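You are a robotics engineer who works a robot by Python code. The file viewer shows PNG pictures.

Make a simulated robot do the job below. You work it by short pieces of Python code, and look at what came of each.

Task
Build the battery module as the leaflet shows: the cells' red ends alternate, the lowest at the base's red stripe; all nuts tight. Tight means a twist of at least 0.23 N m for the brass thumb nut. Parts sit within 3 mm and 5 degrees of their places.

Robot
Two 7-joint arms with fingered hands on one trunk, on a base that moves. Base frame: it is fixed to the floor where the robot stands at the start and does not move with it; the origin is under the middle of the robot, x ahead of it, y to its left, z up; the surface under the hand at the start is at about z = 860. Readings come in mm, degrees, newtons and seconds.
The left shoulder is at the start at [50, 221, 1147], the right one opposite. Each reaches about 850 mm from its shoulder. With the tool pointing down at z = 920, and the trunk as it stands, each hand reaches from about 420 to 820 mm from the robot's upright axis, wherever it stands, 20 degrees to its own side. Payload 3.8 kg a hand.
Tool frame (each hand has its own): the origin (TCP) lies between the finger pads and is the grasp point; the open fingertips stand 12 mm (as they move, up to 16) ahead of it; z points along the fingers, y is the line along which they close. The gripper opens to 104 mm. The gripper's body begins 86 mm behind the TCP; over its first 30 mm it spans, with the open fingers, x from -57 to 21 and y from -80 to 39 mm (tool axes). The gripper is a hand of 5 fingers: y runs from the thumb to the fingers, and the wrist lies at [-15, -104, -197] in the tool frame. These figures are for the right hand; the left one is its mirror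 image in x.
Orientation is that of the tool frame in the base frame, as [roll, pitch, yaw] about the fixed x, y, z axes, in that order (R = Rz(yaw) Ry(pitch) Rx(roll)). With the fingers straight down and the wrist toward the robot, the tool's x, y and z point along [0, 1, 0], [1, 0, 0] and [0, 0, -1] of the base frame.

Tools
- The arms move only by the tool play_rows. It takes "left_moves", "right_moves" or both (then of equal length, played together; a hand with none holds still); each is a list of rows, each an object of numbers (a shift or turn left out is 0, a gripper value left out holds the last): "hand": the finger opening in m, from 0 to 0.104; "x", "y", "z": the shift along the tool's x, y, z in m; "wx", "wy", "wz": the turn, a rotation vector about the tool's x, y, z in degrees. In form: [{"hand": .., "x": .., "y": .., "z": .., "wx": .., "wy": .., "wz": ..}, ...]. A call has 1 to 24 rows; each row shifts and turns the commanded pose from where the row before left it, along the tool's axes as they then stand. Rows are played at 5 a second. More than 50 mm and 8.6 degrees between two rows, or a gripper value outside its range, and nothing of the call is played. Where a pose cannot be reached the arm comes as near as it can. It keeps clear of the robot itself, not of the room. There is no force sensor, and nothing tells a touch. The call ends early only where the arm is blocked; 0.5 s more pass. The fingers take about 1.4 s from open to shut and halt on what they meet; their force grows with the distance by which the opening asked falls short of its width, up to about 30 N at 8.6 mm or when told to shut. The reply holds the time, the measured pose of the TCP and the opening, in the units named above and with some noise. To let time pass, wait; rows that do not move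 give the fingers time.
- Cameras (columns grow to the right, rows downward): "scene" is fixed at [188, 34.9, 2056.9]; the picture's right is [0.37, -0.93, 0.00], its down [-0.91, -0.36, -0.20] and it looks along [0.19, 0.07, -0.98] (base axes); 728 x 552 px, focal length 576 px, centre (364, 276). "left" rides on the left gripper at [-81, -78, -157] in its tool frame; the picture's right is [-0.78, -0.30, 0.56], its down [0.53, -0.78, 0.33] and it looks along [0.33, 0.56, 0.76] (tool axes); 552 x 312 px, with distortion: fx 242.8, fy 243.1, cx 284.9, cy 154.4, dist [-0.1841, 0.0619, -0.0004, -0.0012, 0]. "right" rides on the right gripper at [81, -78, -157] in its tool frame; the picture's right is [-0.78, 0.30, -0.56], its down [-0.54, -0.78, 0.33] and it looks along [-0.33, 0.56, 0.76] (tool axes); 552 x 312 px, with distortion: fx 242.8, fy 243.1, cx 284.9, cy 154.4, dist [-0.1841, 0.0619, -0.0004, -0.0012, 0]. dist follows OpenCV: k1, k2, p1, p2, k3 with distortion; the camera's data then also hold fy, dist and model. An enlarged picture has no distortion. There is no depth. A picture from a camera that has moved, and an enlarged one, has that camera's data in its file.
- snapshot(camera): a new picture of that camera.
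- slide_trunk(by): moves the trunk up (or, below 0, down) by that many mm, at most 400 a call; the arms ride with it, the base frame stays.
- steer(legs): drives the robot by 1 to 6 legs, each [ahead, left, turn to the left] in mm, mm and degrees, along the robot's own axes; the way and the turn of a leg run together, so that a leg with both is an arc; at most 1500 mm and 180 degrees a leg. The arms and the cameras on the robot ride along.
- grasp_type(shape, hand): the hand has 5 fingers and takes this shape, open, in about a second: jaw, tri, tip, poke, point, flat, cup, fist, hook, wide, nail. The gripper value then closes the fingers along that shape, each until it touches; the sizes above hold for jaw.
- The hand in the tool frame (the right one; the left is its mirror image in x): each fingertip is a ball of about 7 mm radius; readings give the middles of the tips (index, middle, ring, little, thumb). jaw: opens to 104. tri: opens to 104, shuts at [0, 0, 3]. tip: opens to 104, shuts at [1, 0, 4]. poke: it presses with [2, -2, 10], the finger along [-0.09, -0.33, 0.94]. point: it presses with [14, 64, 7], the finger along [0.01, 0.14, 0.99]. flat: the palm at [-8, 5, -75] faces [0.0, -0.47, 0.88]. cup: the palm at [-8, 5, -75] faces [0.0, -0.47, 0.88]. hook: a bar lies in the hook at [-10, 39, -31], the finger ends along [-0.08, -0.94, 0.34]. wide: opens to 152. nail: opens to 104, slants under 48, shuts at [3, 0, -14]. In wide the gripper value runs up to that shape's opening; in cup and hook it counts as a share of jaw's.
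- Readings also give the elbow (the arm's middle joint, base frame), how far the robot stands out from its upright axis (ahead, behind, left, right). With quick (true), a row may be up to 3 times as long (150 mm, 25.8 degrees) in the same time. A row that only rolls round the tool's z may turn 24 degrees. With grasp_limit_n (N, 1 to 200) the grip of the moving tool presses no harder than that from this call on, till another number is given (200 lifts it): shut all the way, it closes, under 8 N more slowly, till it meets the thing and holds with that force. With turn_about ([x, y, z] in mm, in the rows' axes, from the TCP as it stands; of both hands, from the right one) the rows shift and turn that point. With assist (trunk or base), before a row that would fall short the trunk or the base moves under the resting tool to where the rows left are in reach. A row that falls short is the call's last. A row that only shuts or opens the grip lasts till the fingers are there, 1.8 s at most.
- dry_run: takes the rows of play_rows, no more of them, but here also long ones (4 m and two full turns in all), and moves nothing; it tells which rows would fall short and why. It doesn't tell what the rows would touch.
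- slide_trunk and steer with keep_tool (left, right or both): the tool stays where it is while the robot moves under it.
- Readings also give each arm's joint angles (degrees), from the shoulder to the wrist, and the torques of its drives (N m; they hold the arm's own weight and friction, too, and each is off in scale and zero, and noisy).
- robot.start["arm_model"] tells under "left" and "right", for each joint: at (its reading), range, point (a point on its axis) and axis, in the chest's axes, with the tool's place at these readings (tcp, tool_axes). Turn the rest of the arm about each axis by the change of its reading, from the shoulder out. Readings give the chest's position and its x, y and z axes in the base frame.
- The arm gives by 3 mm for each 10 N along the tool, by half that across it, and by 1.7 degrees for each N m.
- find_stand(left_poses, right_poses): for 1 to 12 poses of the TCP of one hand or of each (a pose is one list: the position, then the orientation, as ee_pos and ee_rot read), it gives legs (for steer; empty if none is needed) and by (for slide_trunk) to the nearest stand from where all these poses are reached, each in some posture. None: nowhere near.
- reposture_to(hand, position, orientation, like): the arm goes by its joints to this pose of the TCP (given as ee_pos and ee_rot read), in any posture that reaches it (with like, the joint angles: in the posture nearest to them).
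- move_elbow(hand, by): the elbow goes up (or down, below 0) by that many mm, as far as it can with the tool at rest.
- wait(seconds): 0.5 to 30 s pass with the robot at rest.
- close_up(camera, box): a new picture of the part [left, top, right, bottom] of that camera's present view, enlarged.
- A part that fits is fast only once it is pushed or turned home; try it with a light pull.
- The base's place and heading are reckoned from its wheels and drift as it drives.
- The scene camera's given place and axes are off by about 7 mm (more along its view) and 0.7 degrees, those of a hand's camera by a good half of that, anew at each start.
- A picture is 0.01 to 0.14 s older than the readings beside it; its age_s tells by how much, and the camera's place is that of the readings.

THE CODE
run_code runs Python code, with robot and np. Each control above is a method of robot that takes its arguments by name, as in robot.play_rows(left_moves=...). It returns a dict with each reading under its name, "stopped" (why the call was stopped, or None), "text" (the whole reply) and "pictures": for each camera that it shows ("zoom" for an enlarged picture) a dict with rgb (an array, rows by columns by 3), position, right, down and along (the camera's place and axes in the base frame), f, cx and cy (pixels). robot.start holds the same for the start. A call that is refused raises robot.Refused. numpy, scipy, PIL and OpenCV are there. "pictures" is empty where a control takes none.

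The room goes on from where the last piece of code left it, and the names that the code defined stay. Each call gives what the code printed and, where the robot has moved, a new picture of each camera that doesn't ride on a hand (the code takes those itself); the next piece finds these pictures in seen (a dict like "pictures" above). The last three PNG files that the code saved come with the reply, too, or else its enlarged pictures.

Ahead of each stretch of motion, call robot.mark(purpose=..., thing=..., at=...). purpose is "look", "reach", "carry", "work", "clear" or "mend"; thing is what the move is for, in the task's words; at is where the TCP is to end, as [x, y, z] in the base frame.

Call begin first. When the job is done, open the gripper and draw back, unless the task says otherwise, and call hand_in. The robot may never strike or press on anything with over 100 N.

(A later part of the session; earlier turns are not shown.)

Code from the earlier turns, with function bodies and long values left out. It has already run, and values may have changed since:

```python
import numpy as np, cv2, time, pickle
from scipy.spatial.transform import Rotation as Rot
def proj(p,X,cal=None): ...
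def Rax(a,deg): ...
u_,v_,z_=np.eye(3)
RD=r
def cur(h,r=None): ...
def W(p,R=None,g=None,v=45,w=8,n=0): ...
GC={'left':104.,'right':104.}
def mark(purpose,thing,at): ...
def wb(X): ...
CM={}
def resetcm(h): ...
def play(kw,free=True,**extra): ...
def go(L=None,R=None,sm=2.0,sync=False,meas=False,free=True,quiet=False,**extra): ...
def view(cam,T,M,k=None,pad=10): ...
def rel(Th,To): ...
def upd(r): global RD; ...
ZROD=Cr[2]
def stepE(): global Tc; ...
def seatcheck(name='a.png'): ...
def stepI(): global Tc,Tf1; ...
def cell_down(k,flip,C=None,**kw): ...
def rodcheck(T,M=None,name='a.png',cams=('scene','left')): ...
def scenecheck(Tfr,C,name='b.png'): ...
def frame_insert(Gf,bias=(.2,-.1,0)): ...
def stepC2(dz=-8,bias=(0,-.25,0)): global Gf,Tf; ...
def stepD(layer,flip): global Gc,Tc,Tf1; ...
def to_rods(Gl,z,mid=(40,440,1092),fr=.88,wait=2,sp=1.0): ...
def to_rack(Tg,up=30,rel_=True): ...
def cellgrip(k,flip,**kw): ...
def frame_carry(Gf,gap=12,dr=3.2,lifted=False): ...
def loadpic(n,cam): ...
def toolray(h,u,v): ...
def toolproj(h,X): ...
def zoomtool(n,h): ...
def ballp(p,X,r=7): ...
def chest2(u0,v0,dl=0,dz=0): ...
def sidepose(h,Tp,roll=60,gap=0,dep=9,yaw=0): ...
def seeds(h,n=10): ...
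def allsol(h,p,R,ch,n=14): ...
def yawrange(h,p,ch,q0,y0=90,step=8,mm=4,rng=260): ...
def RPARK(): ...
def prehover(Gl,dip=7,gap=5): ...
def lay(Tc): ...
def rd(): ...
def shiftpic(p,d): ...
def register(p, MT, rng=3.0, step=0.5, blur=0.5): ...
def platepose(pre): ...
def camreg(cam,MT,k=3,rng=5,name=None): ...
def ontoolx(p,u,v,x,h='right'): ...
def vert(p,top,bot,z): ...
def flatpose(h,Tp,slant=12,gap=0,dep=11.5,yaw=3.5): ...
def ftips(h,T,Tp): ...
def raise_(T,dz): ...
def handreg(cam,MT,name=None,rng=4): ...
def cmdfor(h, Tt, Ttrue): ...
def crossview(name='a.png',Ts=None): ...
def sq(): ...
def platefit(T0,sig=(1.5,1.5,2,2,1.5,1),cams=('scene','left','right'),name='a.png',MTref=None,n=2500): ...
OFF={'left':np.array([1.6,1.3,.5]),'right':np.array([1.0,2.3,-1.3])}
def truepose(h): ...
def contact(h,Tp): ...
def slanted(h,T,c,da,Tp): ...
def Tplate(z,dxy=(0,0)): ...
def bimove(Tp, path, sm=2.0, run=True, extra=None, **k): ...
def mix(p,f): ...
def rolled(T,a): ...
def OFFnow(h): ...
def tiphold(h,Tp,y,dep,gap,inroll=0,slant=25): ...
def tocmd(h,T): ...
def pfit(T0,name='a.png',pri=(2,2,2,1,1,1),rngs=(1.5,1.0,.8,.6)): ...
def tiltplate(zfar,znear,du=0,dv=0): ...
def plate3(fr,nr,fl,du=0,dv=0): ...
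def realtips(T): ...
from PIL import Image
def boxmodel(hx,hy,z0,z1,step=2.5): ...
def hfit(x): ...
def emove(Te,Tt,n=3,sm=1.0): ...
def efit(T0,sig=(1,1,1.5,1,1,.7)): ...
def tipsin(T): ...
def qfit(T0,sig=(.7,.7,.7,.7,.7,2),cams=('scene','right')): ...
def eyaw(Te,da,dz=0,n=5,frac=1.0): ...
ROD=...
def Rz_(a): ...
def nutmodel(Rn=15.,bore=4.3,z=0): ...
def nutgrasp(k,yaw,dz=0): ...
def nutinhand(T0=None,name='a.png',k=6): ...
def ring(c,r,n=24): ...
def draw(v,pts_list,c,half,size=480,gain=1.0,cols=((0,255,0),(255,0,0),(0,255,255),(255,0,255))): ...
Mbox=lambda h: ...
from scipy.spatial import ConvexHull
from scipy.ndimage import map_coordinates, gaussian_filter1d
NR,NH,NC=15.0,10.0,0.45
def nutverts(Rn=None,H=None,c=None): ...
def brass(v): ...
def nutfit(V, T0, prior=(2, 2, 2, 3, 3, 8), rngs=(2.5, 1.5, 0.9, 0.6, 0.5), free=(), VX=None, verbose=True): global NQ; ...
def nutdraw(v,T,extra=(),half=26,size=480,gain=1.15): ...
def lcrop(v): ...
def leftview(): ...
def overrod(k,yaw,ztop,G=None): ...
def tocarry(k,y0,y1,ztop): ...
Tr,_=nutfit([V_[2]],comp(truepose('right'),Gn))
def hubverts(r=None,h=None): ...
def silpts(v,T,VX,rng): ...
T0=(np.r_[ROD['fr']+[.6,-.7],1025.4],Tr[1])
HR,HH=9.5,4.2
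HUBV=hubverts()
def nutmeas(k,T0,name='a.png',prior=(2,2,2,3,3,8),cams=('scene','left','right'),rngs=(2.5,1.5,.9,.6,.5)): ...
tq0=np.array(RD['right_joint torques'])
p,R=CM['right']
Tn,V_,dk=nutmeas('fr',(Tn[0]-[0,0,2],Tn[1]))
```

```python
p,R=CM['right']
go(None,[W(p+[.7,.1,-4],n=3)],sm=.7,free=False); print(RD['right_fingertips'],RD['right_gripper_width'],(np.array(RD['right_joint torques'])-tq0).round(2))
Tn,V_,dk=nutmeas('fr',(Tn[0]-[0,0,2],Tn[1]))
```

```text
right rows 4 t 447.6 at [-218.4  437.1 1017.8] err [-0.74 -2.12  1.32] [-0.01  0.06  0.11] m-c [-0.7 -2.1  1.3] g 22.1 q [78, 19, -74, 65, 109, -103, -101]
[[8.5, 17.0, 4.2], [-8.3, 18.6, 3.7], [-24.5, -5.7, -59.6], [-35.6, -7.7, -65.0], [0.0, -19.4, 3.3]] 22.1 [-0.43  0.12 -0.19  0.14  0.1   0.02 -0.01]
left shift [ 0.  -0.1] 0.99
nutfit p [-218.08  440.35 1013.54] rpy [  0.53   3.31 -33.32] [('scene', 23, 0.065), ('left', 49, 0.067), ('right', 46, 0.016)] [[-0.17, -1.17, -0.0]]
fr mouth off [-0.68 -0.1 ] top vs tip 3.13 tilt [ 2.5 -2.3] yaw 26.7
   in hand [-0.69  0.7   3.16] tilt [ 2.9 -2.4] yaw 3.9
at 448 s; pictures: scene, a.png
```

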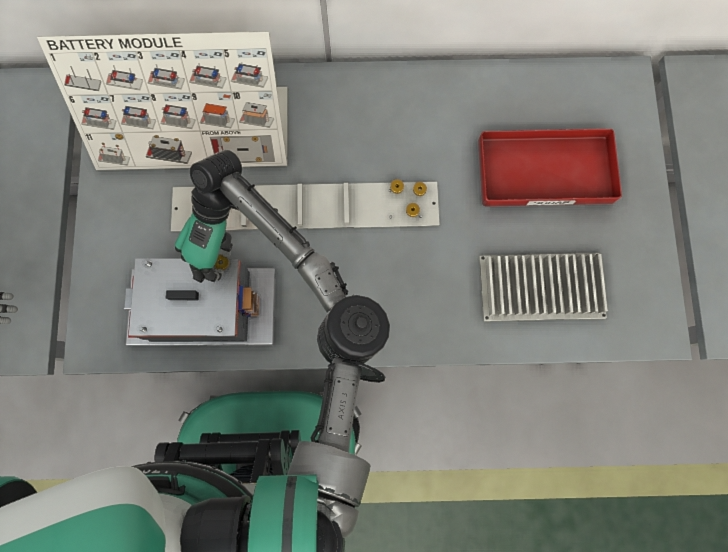

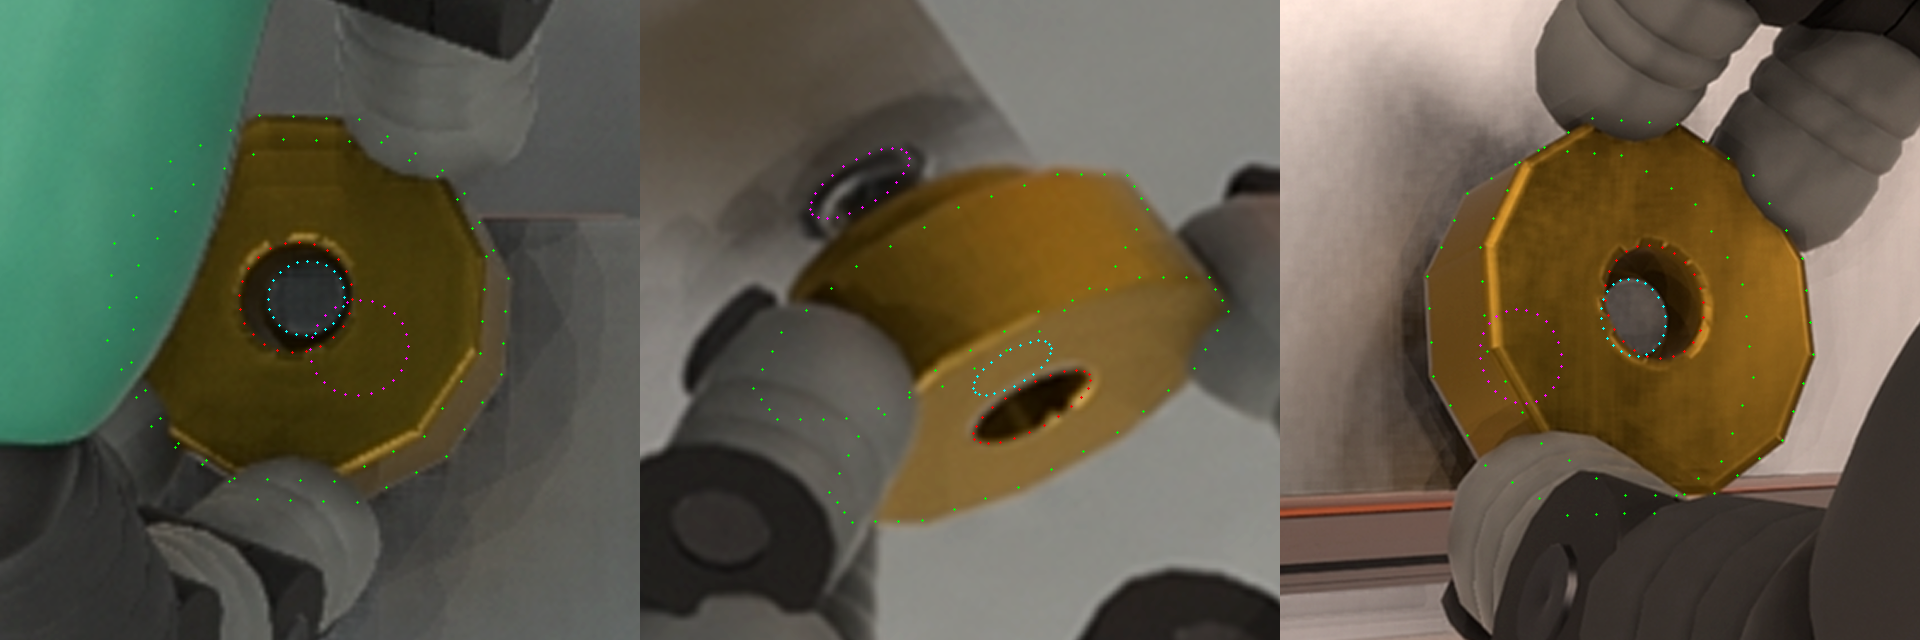

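```python
p,R=CM['right']
go(None,[W(p+[.3,.3,-5],n=3)],sm=.7,free=False); print(RD['right_fingertips'],RD['right_gripper_width'],(np.array(RD['right_joint torques'])-tq0).round(2))
Tn,V_,dk=nutmeas('fr',(Tn[0]-[0,0,3],Tn[1]))
```

```text
right rows 4 t 448.9 at [-217.6  437.9 1013.9] err [-0.32 -1.59  2.43] [0.03 0.14 0.18] m-c [-0.3 -1.6  2.4] g 23.0 q [78, 19, -74, 64, 109, -103, -101]
[[8.5, 17.0, 4.2], [-8.3, 18.6, 3.7], [-24.9, -5.2, -63.7], [-36.4, -5.6, -69.3], [-0.1, -19.0, 2.7]] 23.0 [-2.37  1.16 -1.48 -0.19 -0.62  0.09  0.01]
left shift [-0.2  0. ] 0.98
nutfit p [-218.06  441.02 1012.34] rpy [ -0.19   0.77 -33.59] [('scene', 23, 0.076), ('left', 53, 0.119), ('right', 50, 0.026)] [[0.94, -0.89, -0.66]]
fr mouth off [-0.24  0.08] top vs tip 1.93 tilt [ 0.7 -0.3] yaw 26.4
   in hand [-0.46  0.32  1.11] tilt [1.1 0.7] yaw 3.5
at 449 s; pictures: scene, a.png
```

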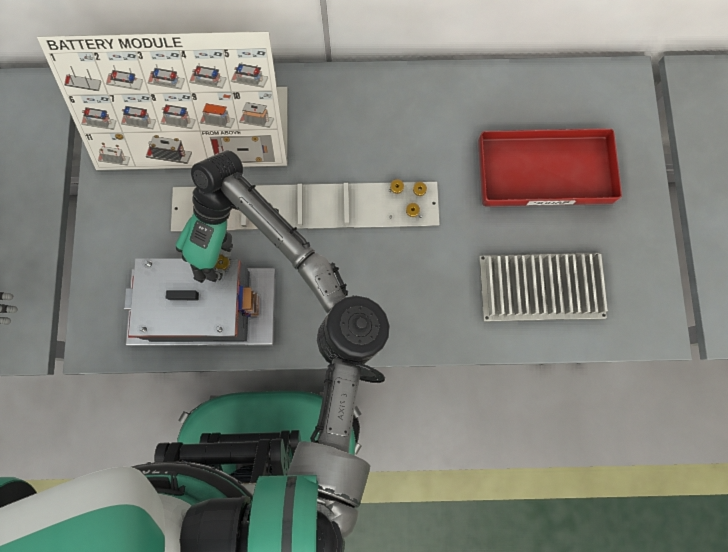

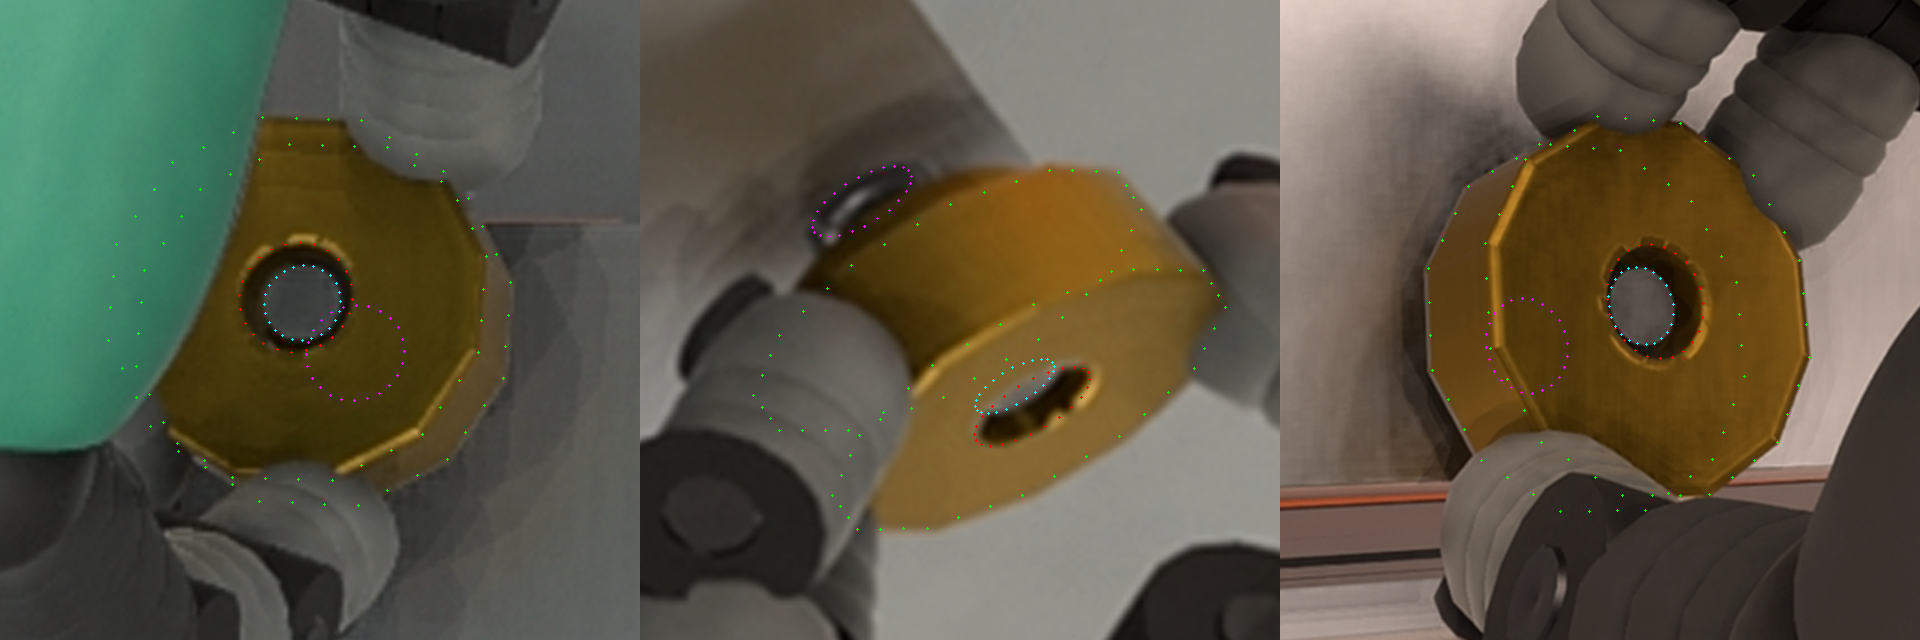

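```python
def roll(deg,step=20):
    # rows that only roll, eased in and out
    n=int(np.ceil(abs(deg)/step))+1; w=np.ones(n); w[0]=w[-1]=.5; return [{'wz':round(float(deg*x/w.sum()),3)} for x in w]
def yawof(R): return np.degrees(np.arctan2(R[1,1],R[0,1]))%360
def st(): print('t',RD['t'],'stop',RD['stopped'],'yaw',round(yawof(cur('right')[1]),1),'cmd',round(yawof(CM['right'][1]),1),'m-c',(cur('right')[0]-CM['right'][0]).round(1),'g',RD['right_gripper_width'],np.array(RD['right_fingertips'])[[0,1,4]].tolist(),'tau',RD['right_joint torques'],'q',np.round(RD['right_joint angles']).astype(int).tolist())
mark('work','brass thumb nut',CM['right'][0])
rows=roll(180,15); print(robot.dry_run(right_moves=rows)['text'][:200])
play({'right_moves':rows},False); st()
Tn,V_,dk=nutmeas('fr',(Tn[0]-[0,0,.8],Tn[1]),prior=(1,1,2,2,2,12))
```

```text
every row is in reach
right fingertips at the last pose, as now bent (base frame): [[337.0, 379.0, 1007.0], [336.0, 361.0, 1007.0], [311.0, 348.0, 1075.0], [308.0, 336.0, 1080.0], [300.0, 374.0, 1008.
t 452.1 stop None yaw 60.1 cmd 60.0 m-c [ 1.  -0.4  0.6] g 22.8 [[8.1, 18.6, 4.0], [-7.7, 16.8, 5.0], [-0.3, -20.8, 2.0]] tau [12.19, 0.17, 6.62, 1.04, -0.65, -0.05, -0.17] q [70, 26, -78, 109, 36, -109, 101]
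left shift [-0.1  0. ] 0.94
nutfit p [-216.89  441.   1011.32] rpy [ -0.24   0.47 -19.43] [('scene', 0, None), ('left', 60, 0.09), ('right', 59, 0.026)] [[-0.92, 0.37, 0.7]]
fr mouth off [ 0.98 -0.01] top vs tip 0.91 tilt [0.5 0.1] yaw 10.6
   in hand [ 2.03 -1.09 -0.85] tilt [0.1 0.3] yaw 19.7
at 452 s; pictures: scene, a.png
```

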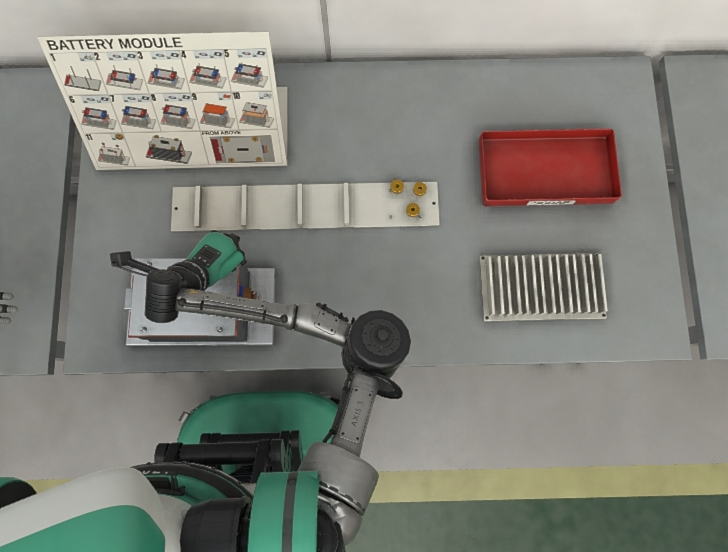

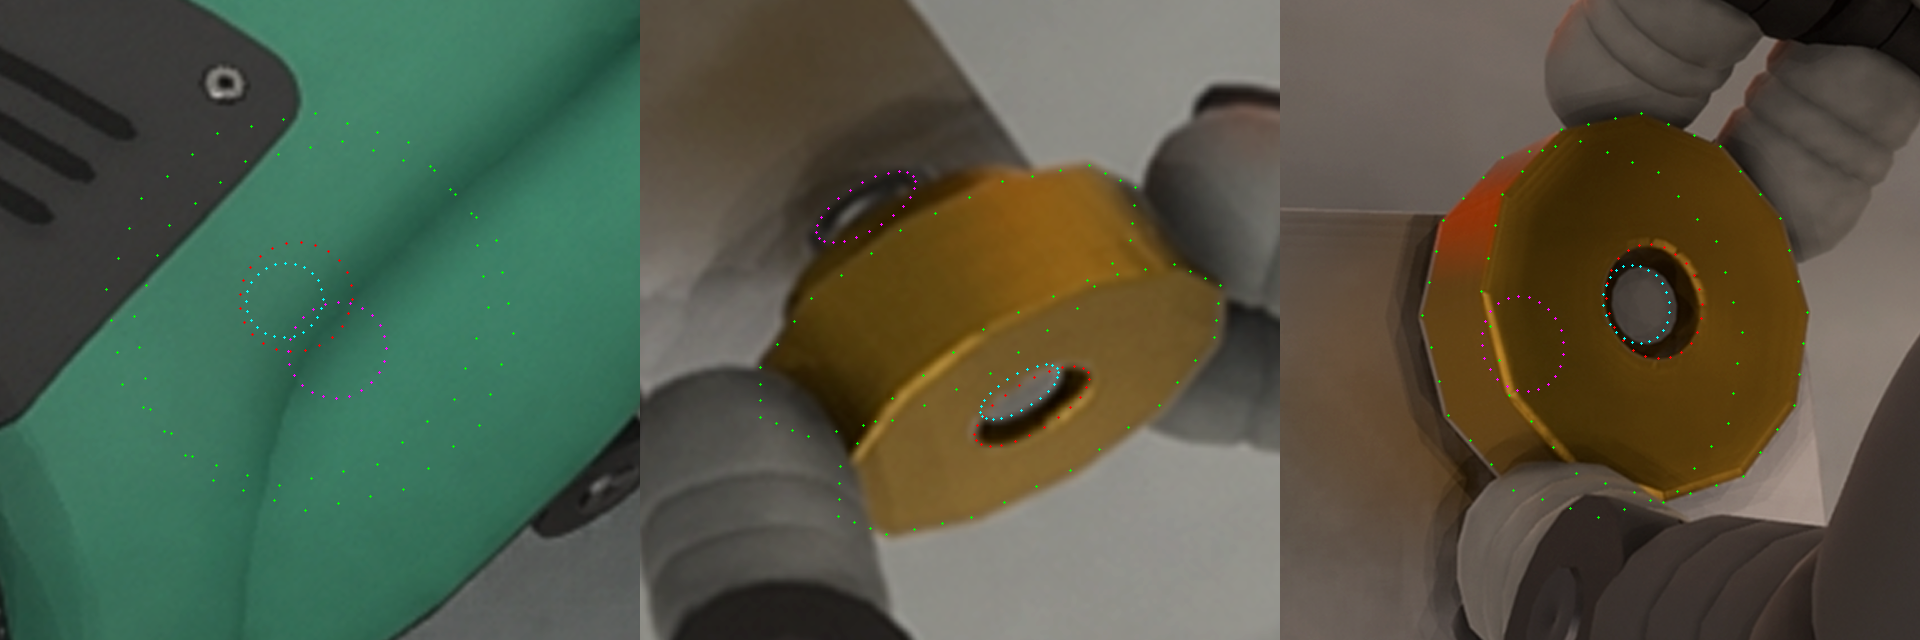

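```python
def nuth(k,z0,name=None,hand=True):
    v=leftview(); best=None
    for a in(0,10,20):
        T,_=nutfit([v],(np.r_[ROD[k],z0],Rax(z_,a)),prior=(.02,.02,3,.1,.1,10),rngs=(2,1.2,.8,.5),verbose=False)
        sc=NQ[0][2]/max(1,NQ[0][1])**.5 if NQ[0][1] else 9
        if best is None or sc<best[0]: best=(sc,T,list(NQ))
    T=best[1]; out='top vs tip %.2f yaw %.1f %s'%(T[0][2]-ZROD,np.degrees(np.arctan2(T[1][1,0],T[1][0,0]))%30,best[2]); ims=[nutdraw(v,T,size=500)]
    if hand:
        vr=shiftpic(view('right',(T[0]-[0,0,8],np.eye(3)),Mbox(22),k=6),OFF['right']); bs=None
        for a in(0,-10,10):
            Tr,_=nutfit([vr],(T[0],Rax(z_,a)@T[1]),prior=(3,3,3,.3,.3,10),rngs=(3,2,1.2,.8,.5),verbose=False); sc=NQ[0][2]/max(1,NQ[0][1])**.5
            if bs is None or sc<bs[0]: bs=(sc,Tr,list(NQ))
        Tr=bs[1]; G=rel(truepose('right'),Tr); d=truepose('right')[0]-Tr[0]; globals()['DTCP']=d
        out+=' | hand: yaw %.1f inhand %s yaw %.1f tcp-nut %s %s'%(np.degrees(np.arctan2(Tr[1][1,0],Tr[1][0,0]))%30,G[0].round(1),np.degrees(np.arctan2(G[1][1,0],G[1][0,0]))%30,d.round(1),bs[2]); ims.append(nutdraw(vr,Tr,size=500))
    print(out); globals()['IMS']=globals().get('IMS',[])+[np.hstack(ims)]
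    return T
def cycle(back,turn,d=(0,0,0),F=12,gopen=40,gshut=20,step=24,tstep=24):
    R=CM['right'][1]; dt=R.T@np.array(d,float)/1000
    rows=[{'hand':gopen/1000},{'wz':-8.5,'x':dt[0],'y':dt[1],'z':dt[2]}]
    rest=back-8.5; n=int(np.ceil((rest-12)/step)); rows+=[{'wz':-(rest-12)/n}]*n+[{'wz':-12.}]
    rows+=[{'hand':gshut/1000}]+roll(turn,tstep)
    rows=[{a:round(float(x),5) for a,x in r.items()} for r in rows]
    assert len(rows)<=24,len(rows)
    r=robot.dry_run(right_moves=rows); assert 'every row' in r['text'],r['text']
    play({'right_moves':rows,'grasp_limit_n':F},False); st()
IMS=[]
print(RD["right joints allow a turn about the tool's z of"])
Tn=nuth('fr',Tn[0][2])
import dis; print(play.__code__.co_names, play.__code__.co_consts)
```

```text
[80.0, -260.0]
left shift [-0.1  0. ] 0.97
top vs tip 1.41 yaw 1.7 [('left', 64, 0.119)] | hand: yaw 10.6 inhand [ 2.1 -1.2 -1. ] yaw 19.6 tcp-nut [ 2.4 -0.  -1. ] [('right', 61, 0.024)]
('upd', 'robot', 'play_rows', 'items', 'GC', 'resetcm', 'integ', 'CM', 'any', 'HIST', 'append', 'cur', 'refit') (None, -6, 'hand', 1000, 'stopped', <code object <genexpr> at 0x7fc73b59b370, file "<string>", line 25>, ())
at 452 s; pictures: 2853_zoom.png, 2854_zoom.png, 2855_zoom.png
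```

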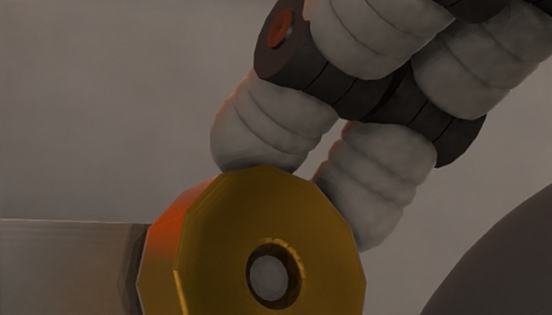

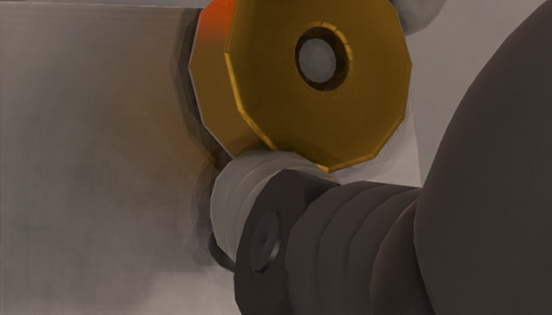

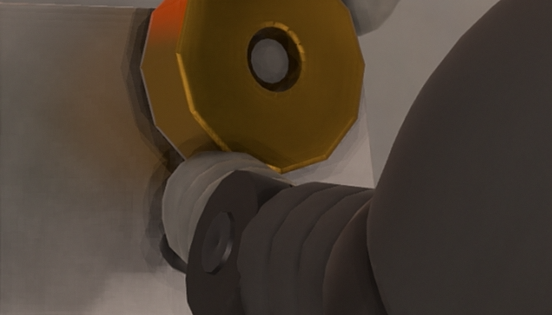

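```python
def nuth(k,z0):
    c=np.r_[ROD[k],z0]; vr=shiftpic(view('right',(c-[0,0,8],np.eye(3)),Mbox(22),k=6),OFF['right']); bs=None
    for a in(0,10,20):
        Tr,_=nutfit([vr],(c,Rax(z_,a)),prior=(3,3,3,.3,.3,10),rngs=(3,2,1.2,.8,.5),verbose=False); sc=(NQ[0][2] or 9)/max(1,NQ[0][1])**.5
        if bs is None or sc<bs[0]: bs=(sc,Tr,list(NQ))
    Tr=bs[1]; G=rel(truepose('right'),Tr); d=truepose('right')[0]-Tr[0]; globals()['DTCP']=d; ya=np.degrees(np.arctan2(Tr[1][1,0],Tr[1][0,0]))%30
    v=leftview(); T,_=nutfit([v],(c,Rax(z_,ya)),prior=(.02,.02,3,.01,.01,.01),rngs=(2,1.2,.8,.5),verbose=False)
    print('top vs tip %.2f'%(T[0][2]-ZROD),NQ,'| yaw %.1f inhand %s yaw %.1f tcp-nut %s %s'%(ya,G[0].round(1),np.degrees(np.arctan2(G[1][1,0],G[1][0,0]))%30,d.round(1),bs[2]))
    IMS.append(np.hstack([nutdraw(v,T,size=480),nutdraw(vr,Tr,size=480,gain=1.4)]))
    L=IMS[-4:]; L=L+[0*L[0]]*(len(L)%2); Image.fromarray(np.vstack([np.hstack(L[i:i+2]) for i in range(0,len(L),2)])).save('a.png')
    return T
IMS=[]
Tn=nuth('fr',Tn[0][2])
cycle(195,210,d=(-1.2,0,0))
Tn=nuth('fr',Tn[0][2]-.7)
```

```text
left shift [-0.1  0. ] 0.97
top vs tip 1.30 [('left', 58, 0.129)] | yaw 10.5 inhand [ 2.  -1.1 -0.9] yaw 19.6 tcp-nut [ 2.3 -0.  -0.9] [('right', 61, 0.022)]
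Traceback (most recent call last):
  File "code240", line 15, in <module>
    cycle(195,210,d=(-1.2,0,0))
    ~~~~~^^^^^^^^^^^^^^^^^^^^^^
  File "code239", line 26, in cycle
    play({'right_moves':rows,'grasp_limit_n':F},False); st()
    ~~~~^^^^^^^^^^^^^^^^^^^^^^^^^^^^^^^^^^^^^^^^^^^^^^
TypeError: 'int' object is not iterable
at 459 s; pictures: scene, a.png
```

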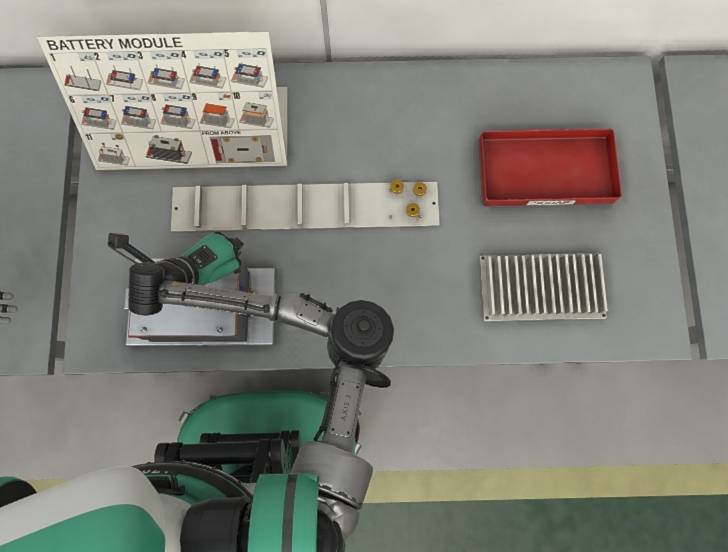

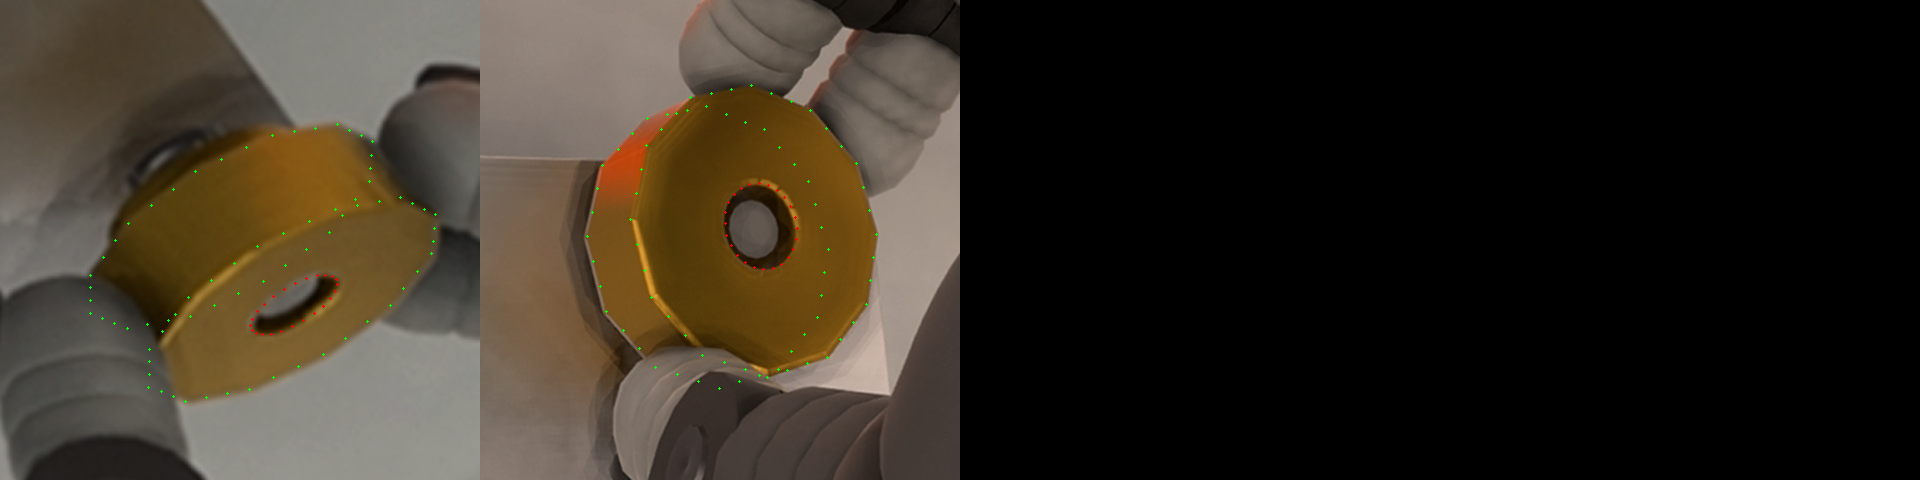

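```python
st(); print(CM['right'][0],GC)
def playr(rows,**k):
    rows=[{a:round(float(x),5) for a,x in r.items()} for r in rows]; assert len(rows)<=24,len(rows)
    r=robot.dry_run(right_moves=rows); assert 'every row' in r['text'],r['text']
    r=upd(robot.play_rows(right_moves=rows,**k)); p,R=CM['right']
    for w in rows:
        p=p+R@np.array([w.get(a,0) for a in'xyz'])*1000; R=R@Rot.from_rotvec(np.radians([w.get('w'+a,0) for a in'xyz'])).as_matrix()
        if 'hand' in w: GC['right']=w['hand']*1000
    CM['right']=(p,R)
    if r['stopped']: print('STOPPED',r['stopped']); resetcm('right')
    st(); return r
def backrows(back,d=(0,0,0),gopen=40,step=24):
    dt=CM['right'][1].T@np.array(d,float)/1000; rest=back-8.5; n=int(np.ceil((rest-12)/step))
    return [{'hand':gopen/1000},{'wz':-8.5,'x':dt[0],'y':dt[1],'z':dt[2]}]+[{'wz':-(rest-12)/n}]*n+[{'wz':-12.}]
def cycle(back,turn,d=(0,0,0),F=12,gopen=40,gshut=20,tstep=24):
    return playr(backrows(back,d,gopen)+[{'hand':gshut/1000}]+roll(turn,tstep),grasp_limit_n=F)
Tn=nuth('fr',Tn[0][2]-.7)
```

```text
t 459.4 stop None yaw 45.2 cmd 45.0 m-c [ 0.4 -0.4  0.1] g 21.8 [[8.8, 16.0, 3.5], [-9.1, 17.9, 3.9], [0.6, -18.3, 2.7]] tau [12.78, -0.7, 7.62, 1.22, -0.53, -0.22, -0.22] q [75, 21, -82, 103, 42, -115, 116]
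[-218.52  439.53 1011.5 ] {'left': 104, 'right': 20.0}
left shift [-0.2  0. ] 0.97
top vs tip 0.60 [('left', 50, 0.14)] | yaw 13.4 inhand [ 0.6 -0.8 -1. ] yaw 1.9 tcp-nut [ 1.   0.1 -1. ] [('right', 52, 0.013)]
at 459 s; pictures: a.png
```

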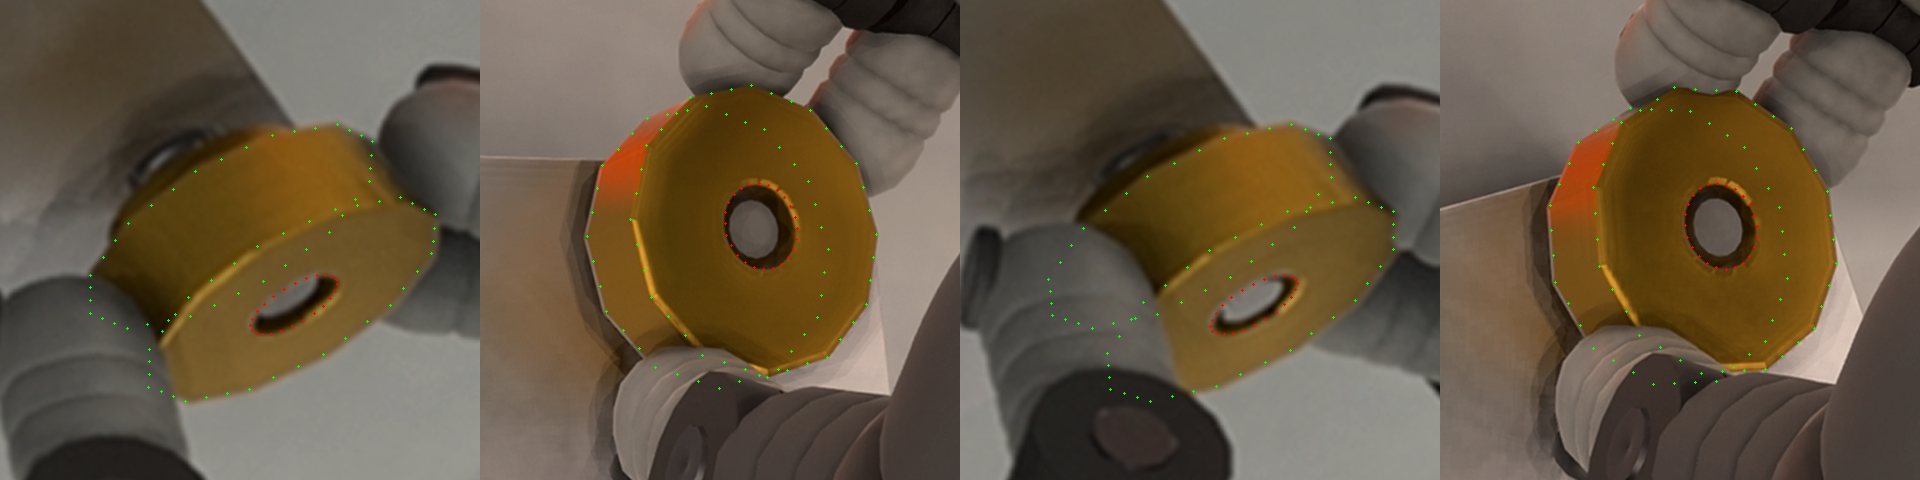

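```python
IMS=[]
for i in range(4):
    z0=Tn[0][2]
    cycle(215 if i==0 else 210,210,d=(-.4 if i==0 else 0,0,-.6 if i==0 else -.72))
    Tn=nuth('fr',z0-.7)
    if z0-Tn[0][2]<.45: break
```

```text
t 466.7 stop None yaw 50.3 cmd 50.0 m-c [ 0.4 -1.6  0.4] g 21.8 [[9.6, 18.0, 4.3], [-9.1, 17.9, 3.9], [0.6, -18.3, 2.7]] tau [12.84, -0.57, 7.26, -0.06, -0.58, 0.09, -0.16] q [84, 23, -91, 106, 50, -107, 118]
left shift [-0.1  0.1] 0.97
top vs tip -0.10 [('left', 51, 0.139)] | yaw 23.9 inhand [ 0.2  0.1 -0.2] yaw 26.4 tcp-nut [ 0.1 -0.2 -0.2] [('right', 55, 0.021)]
t 474.1 stop None yaw 50.4 cmd 50.0 m-c [-0.1 -0.4 -0.8] g 22.9 [[8.1, 16.5, 3.7], [-9.5, 18.3, 3.1], [0.0, -19.3, 2.5]] tau [13.6, 0.12, 7.86, -0.66, -0.49, -0.49, -0.23] q [91, 23, -98, 105, 55, -102, 122]
left shift [-0.1  0.1] 0.95
top vs tip -0.87 [('left', 42, 0.132)] | yaw 29.4 inhand [-1.2 -0.2 -0.2] yaw 21.0 tcp-nut [-0.8  0.9 -0.2] [('right', 50, 0.018)]
t 481.5 stop None yaw 50.4 cmd 50.0 m-c [-0.6 -0.2 -0.5] g 22.2 [[8.1, 16.5, 3.7], [-9.8, 17.0, 4.1], [0.3, -19.0, 2.9]] tau [12.75, -0.08, 7.49, -1.83, -0.7, 0.1, -0.11] q [102, 20, -108, 106, 64, -94, 126]
left shift [-0.2  0. ] 0.97
top vs tip -1.52 [('left', 39, 0.114)] | yaw 4.8 inhand [ 0.3 -0.5 -1.1] yaw 15.6 tcp-nut [ 0.5  0.2 -1.1] [('right', 59, 0.018)]
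t 489.3 stop None yaw 50.1 cmd 50.0 m-c [ 0.1  0.5 -0.3] g 21.6 [[8.8, 16.0, 4.8], [-7.6, 18.4, 4.7], [-0.9, -20.5, 3.3]] tau [13.05, 0.67, 7.46, -1.77, -0.56, -0.61, -0.25] q [102, 20, -109, 105, 65, -94, 126]
left shift [-0.2  0. ] 0.97
top vs tip -2.24 [('left', 33, 0.088)] | yaw 13.5 inhand [-0.2 -0.5 -0.2] yaw 6.7 tcp-nut [ 0.2  0.5 -0.2] [('right', 49, 0.011)]
at 489 s; pictures: scene, a.png
```

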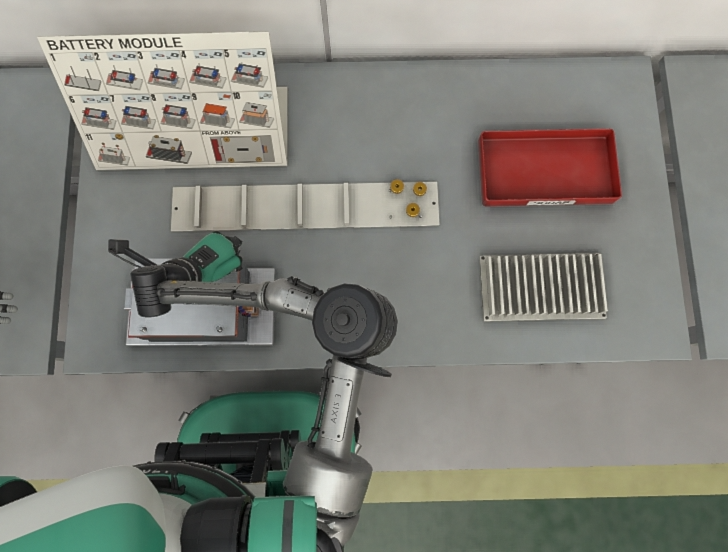

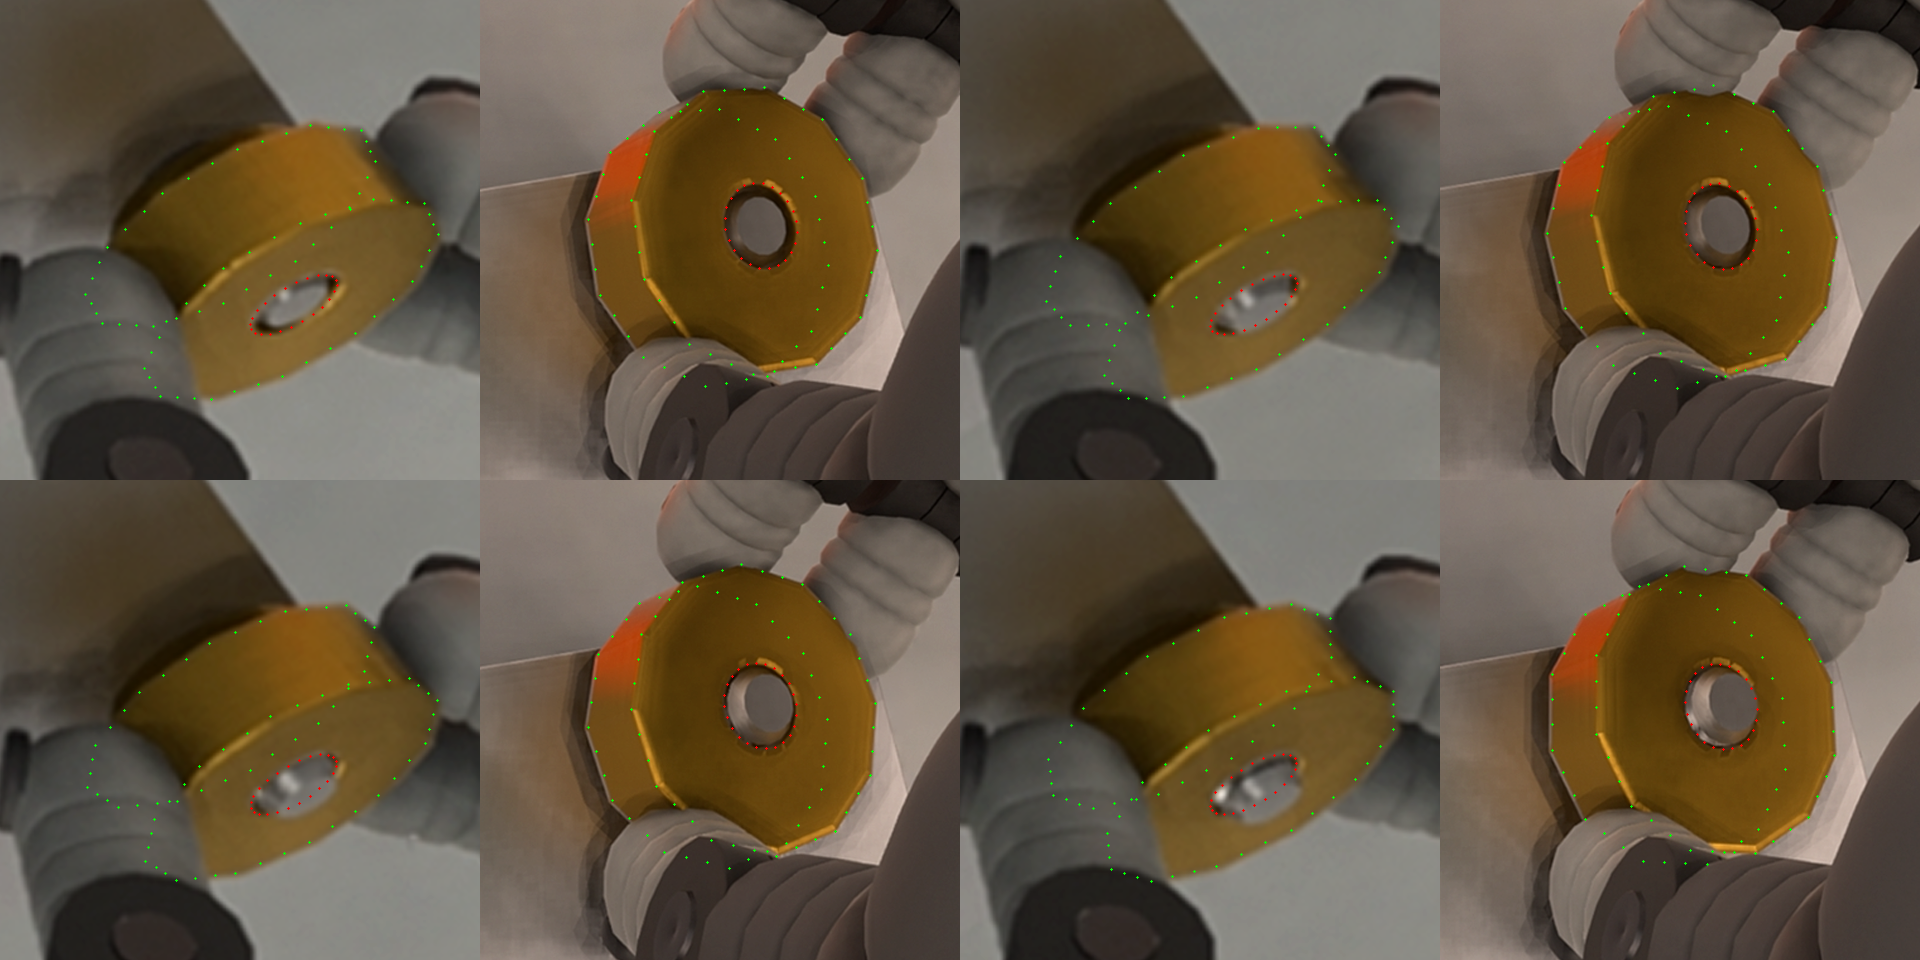

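```python
IMS=[]
z0=Tn[0][2]
cycle(210,210,d=(0,0,-.72),tstep=21)
Tn=nuth('fr',z0-.7)
```

```text
t 496.9 stop None yaw 50.5 cmd 50.0 m-c [ 0.4 -0.4  0.6] g 23.3 [[8.2, 19.3, 4.8], [-9.5, 17.5, 4.4], [-0.1, -19.5, 2.5]] tau [12.81, -0.07, 7.69, -1.86, -0.78, 0.13, -0.09] q [101, 21, -108, 106, 63, -95, 126]
left shift [-0.5 -2. ] 0.96
top vs tip -2.80 [('left', 39, 0.142)] | yaw 20.4 inhand [ 0.4  0.4 -0.5] yaw 0.1 tcp-nut [ 0.1 -0.5 -0.5] [('right', 54, 0.01)]
at 497 s; pictures: scene, a.png
```

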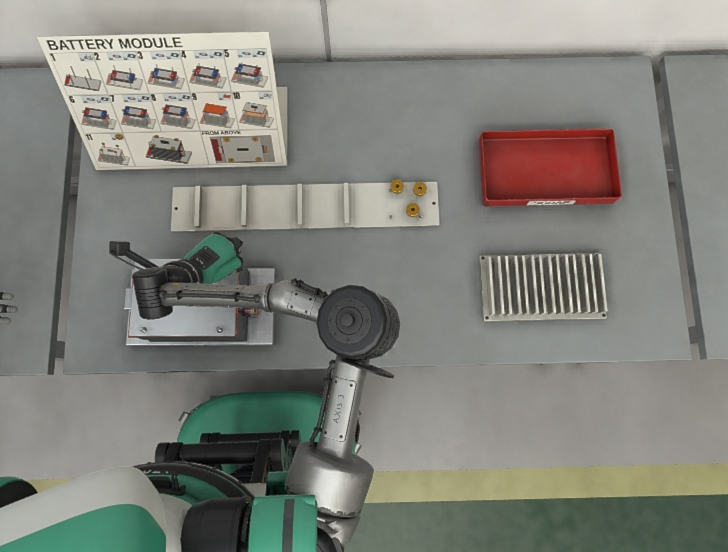

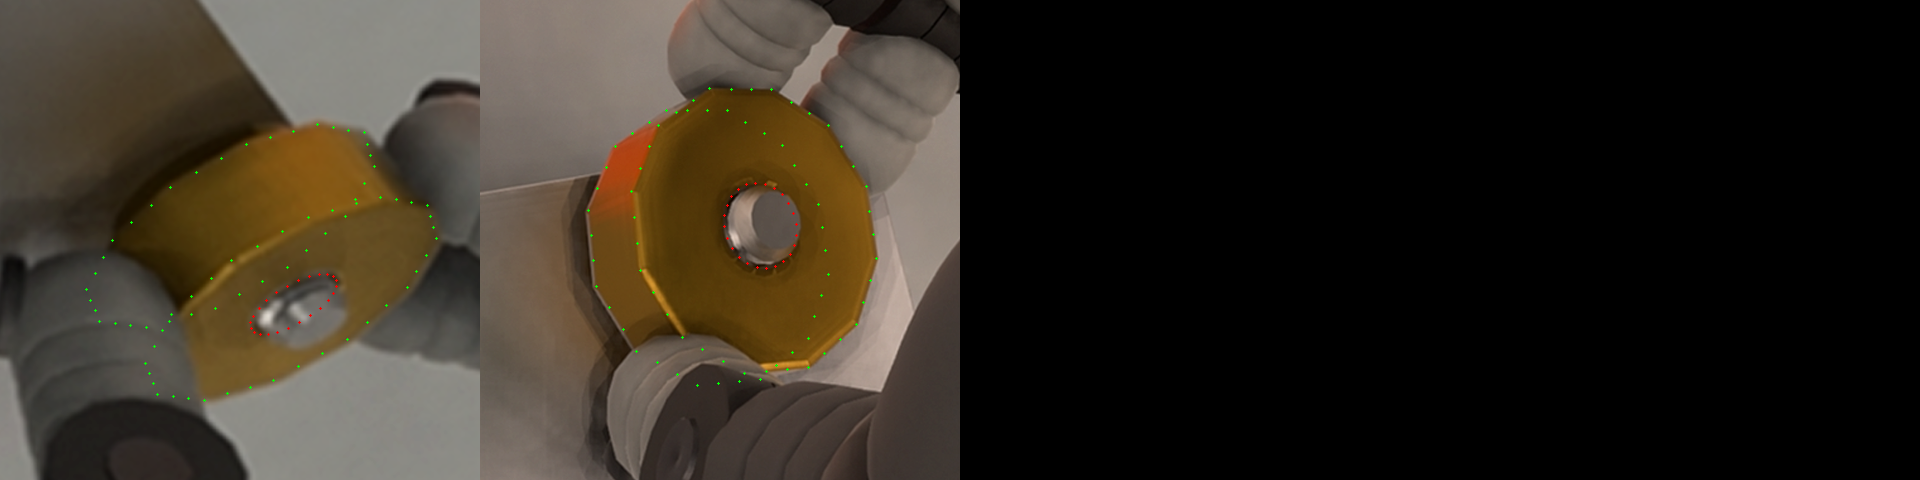

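```python
IMS=[]
playr(backrows(210,(0,0,-.5))+[{'hand':.018}]+roll(45,15),grasp_limit_n=20)
Tn=nuth('fr',Tn[0][2]-.1)
```

```text
t 502.8 stop None yaw 215.2 cmd 215.0 m-c [ 0.5 -1.6 -0.1] g 22.2 [[8.8, 17.7, 3.9], [-8.6, 17.1, 4.3], [-1.1, -19.6, 3.2]] tau [15.34, -0.24, 8.43, 0.31, 1.26, 0.32, -0.18] q [88, 29, -94, 76, 125, -78, -84]
left shift [-0.4 -2.2] 0.98
top vs tip -2.86 [('left', 27, 0.114)] | yaw 12.1 inhand [-0.4 -0.1 -1.6] yaw 23.1 tcp-nut [ 0.1 -0.4 -1.6] [('right', 56, 0.023)]
at 503 s; pictures: scene, a.png
```

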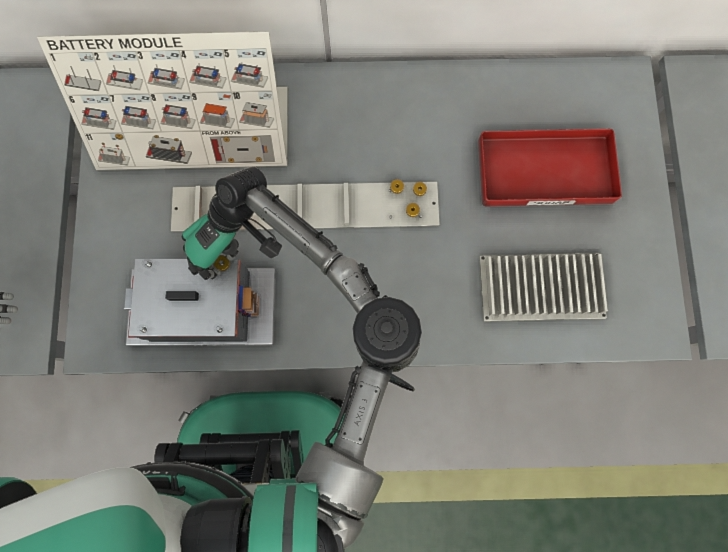

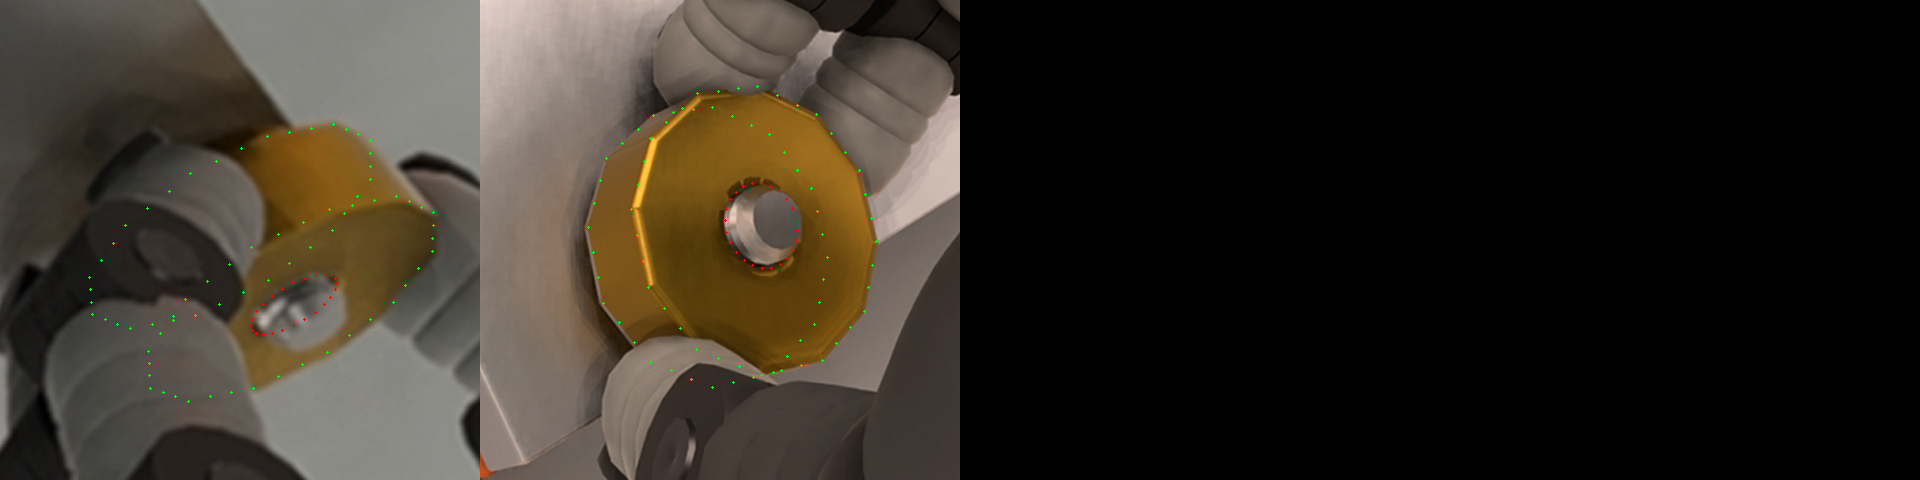

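```python
for i in range(3):
    playr(roll(50,17))
    Tn=nuth('fr',Tn[0][2]-.1)
    if RD['right_joint torques'][6]>-.04 or abs(RD['right_fingertips'][4][0])>3: break
```

```text
t 504.1 stop None yaw 165.5 cmd 165.0 m-c [-0.5 -1.  -0.7] g 21.4 [[9.3, 15.3, 3.5], [-8.7, 15.1, 2.7], [0.0, -16.7, 2.0]] tau [13.76, 0.08, 8.99, -0.4, 0.51, 1.53, -0.1] q [96, 44, -104, 102, 106, -43, -26]
left shift [-0.4 -2.2] 0.99
top vs tip -3.02 [('left', 9, 0.038)] | yaw 8.4 inhand [ 0.4 -0.6 -1.7] yaw 7.1 tcp-nut [-0.5  0.5 -1.7] [('right', 43, 0.015)]
t 505.4 stop None yaw 115.4 cmd 115.0 m-c [0.2 0.5 0.1] g 19.1 [[9.7, 16.3, 3.5], [-9.2, 15.4, 4.3], [-2.7, -18.1, 2.7]] tau [11.42, -1.22, 8.05, 0.02, -0.02, 0.88, 0.06] q [101, 42, -109, 117, 55, -54, 64]
left shift [-0.1 -1.7] 0.96
top vs tip -3.07 [('left', 28, 0.205)] | yaw 15.2 inhand [ 1.7 -2.  -0.3] yaw 10.2 tcp-nut [ 0.7  2.5 -0.3] [('right', 52, 0.02)]
at 505 s; pictures: scene, a.png
```

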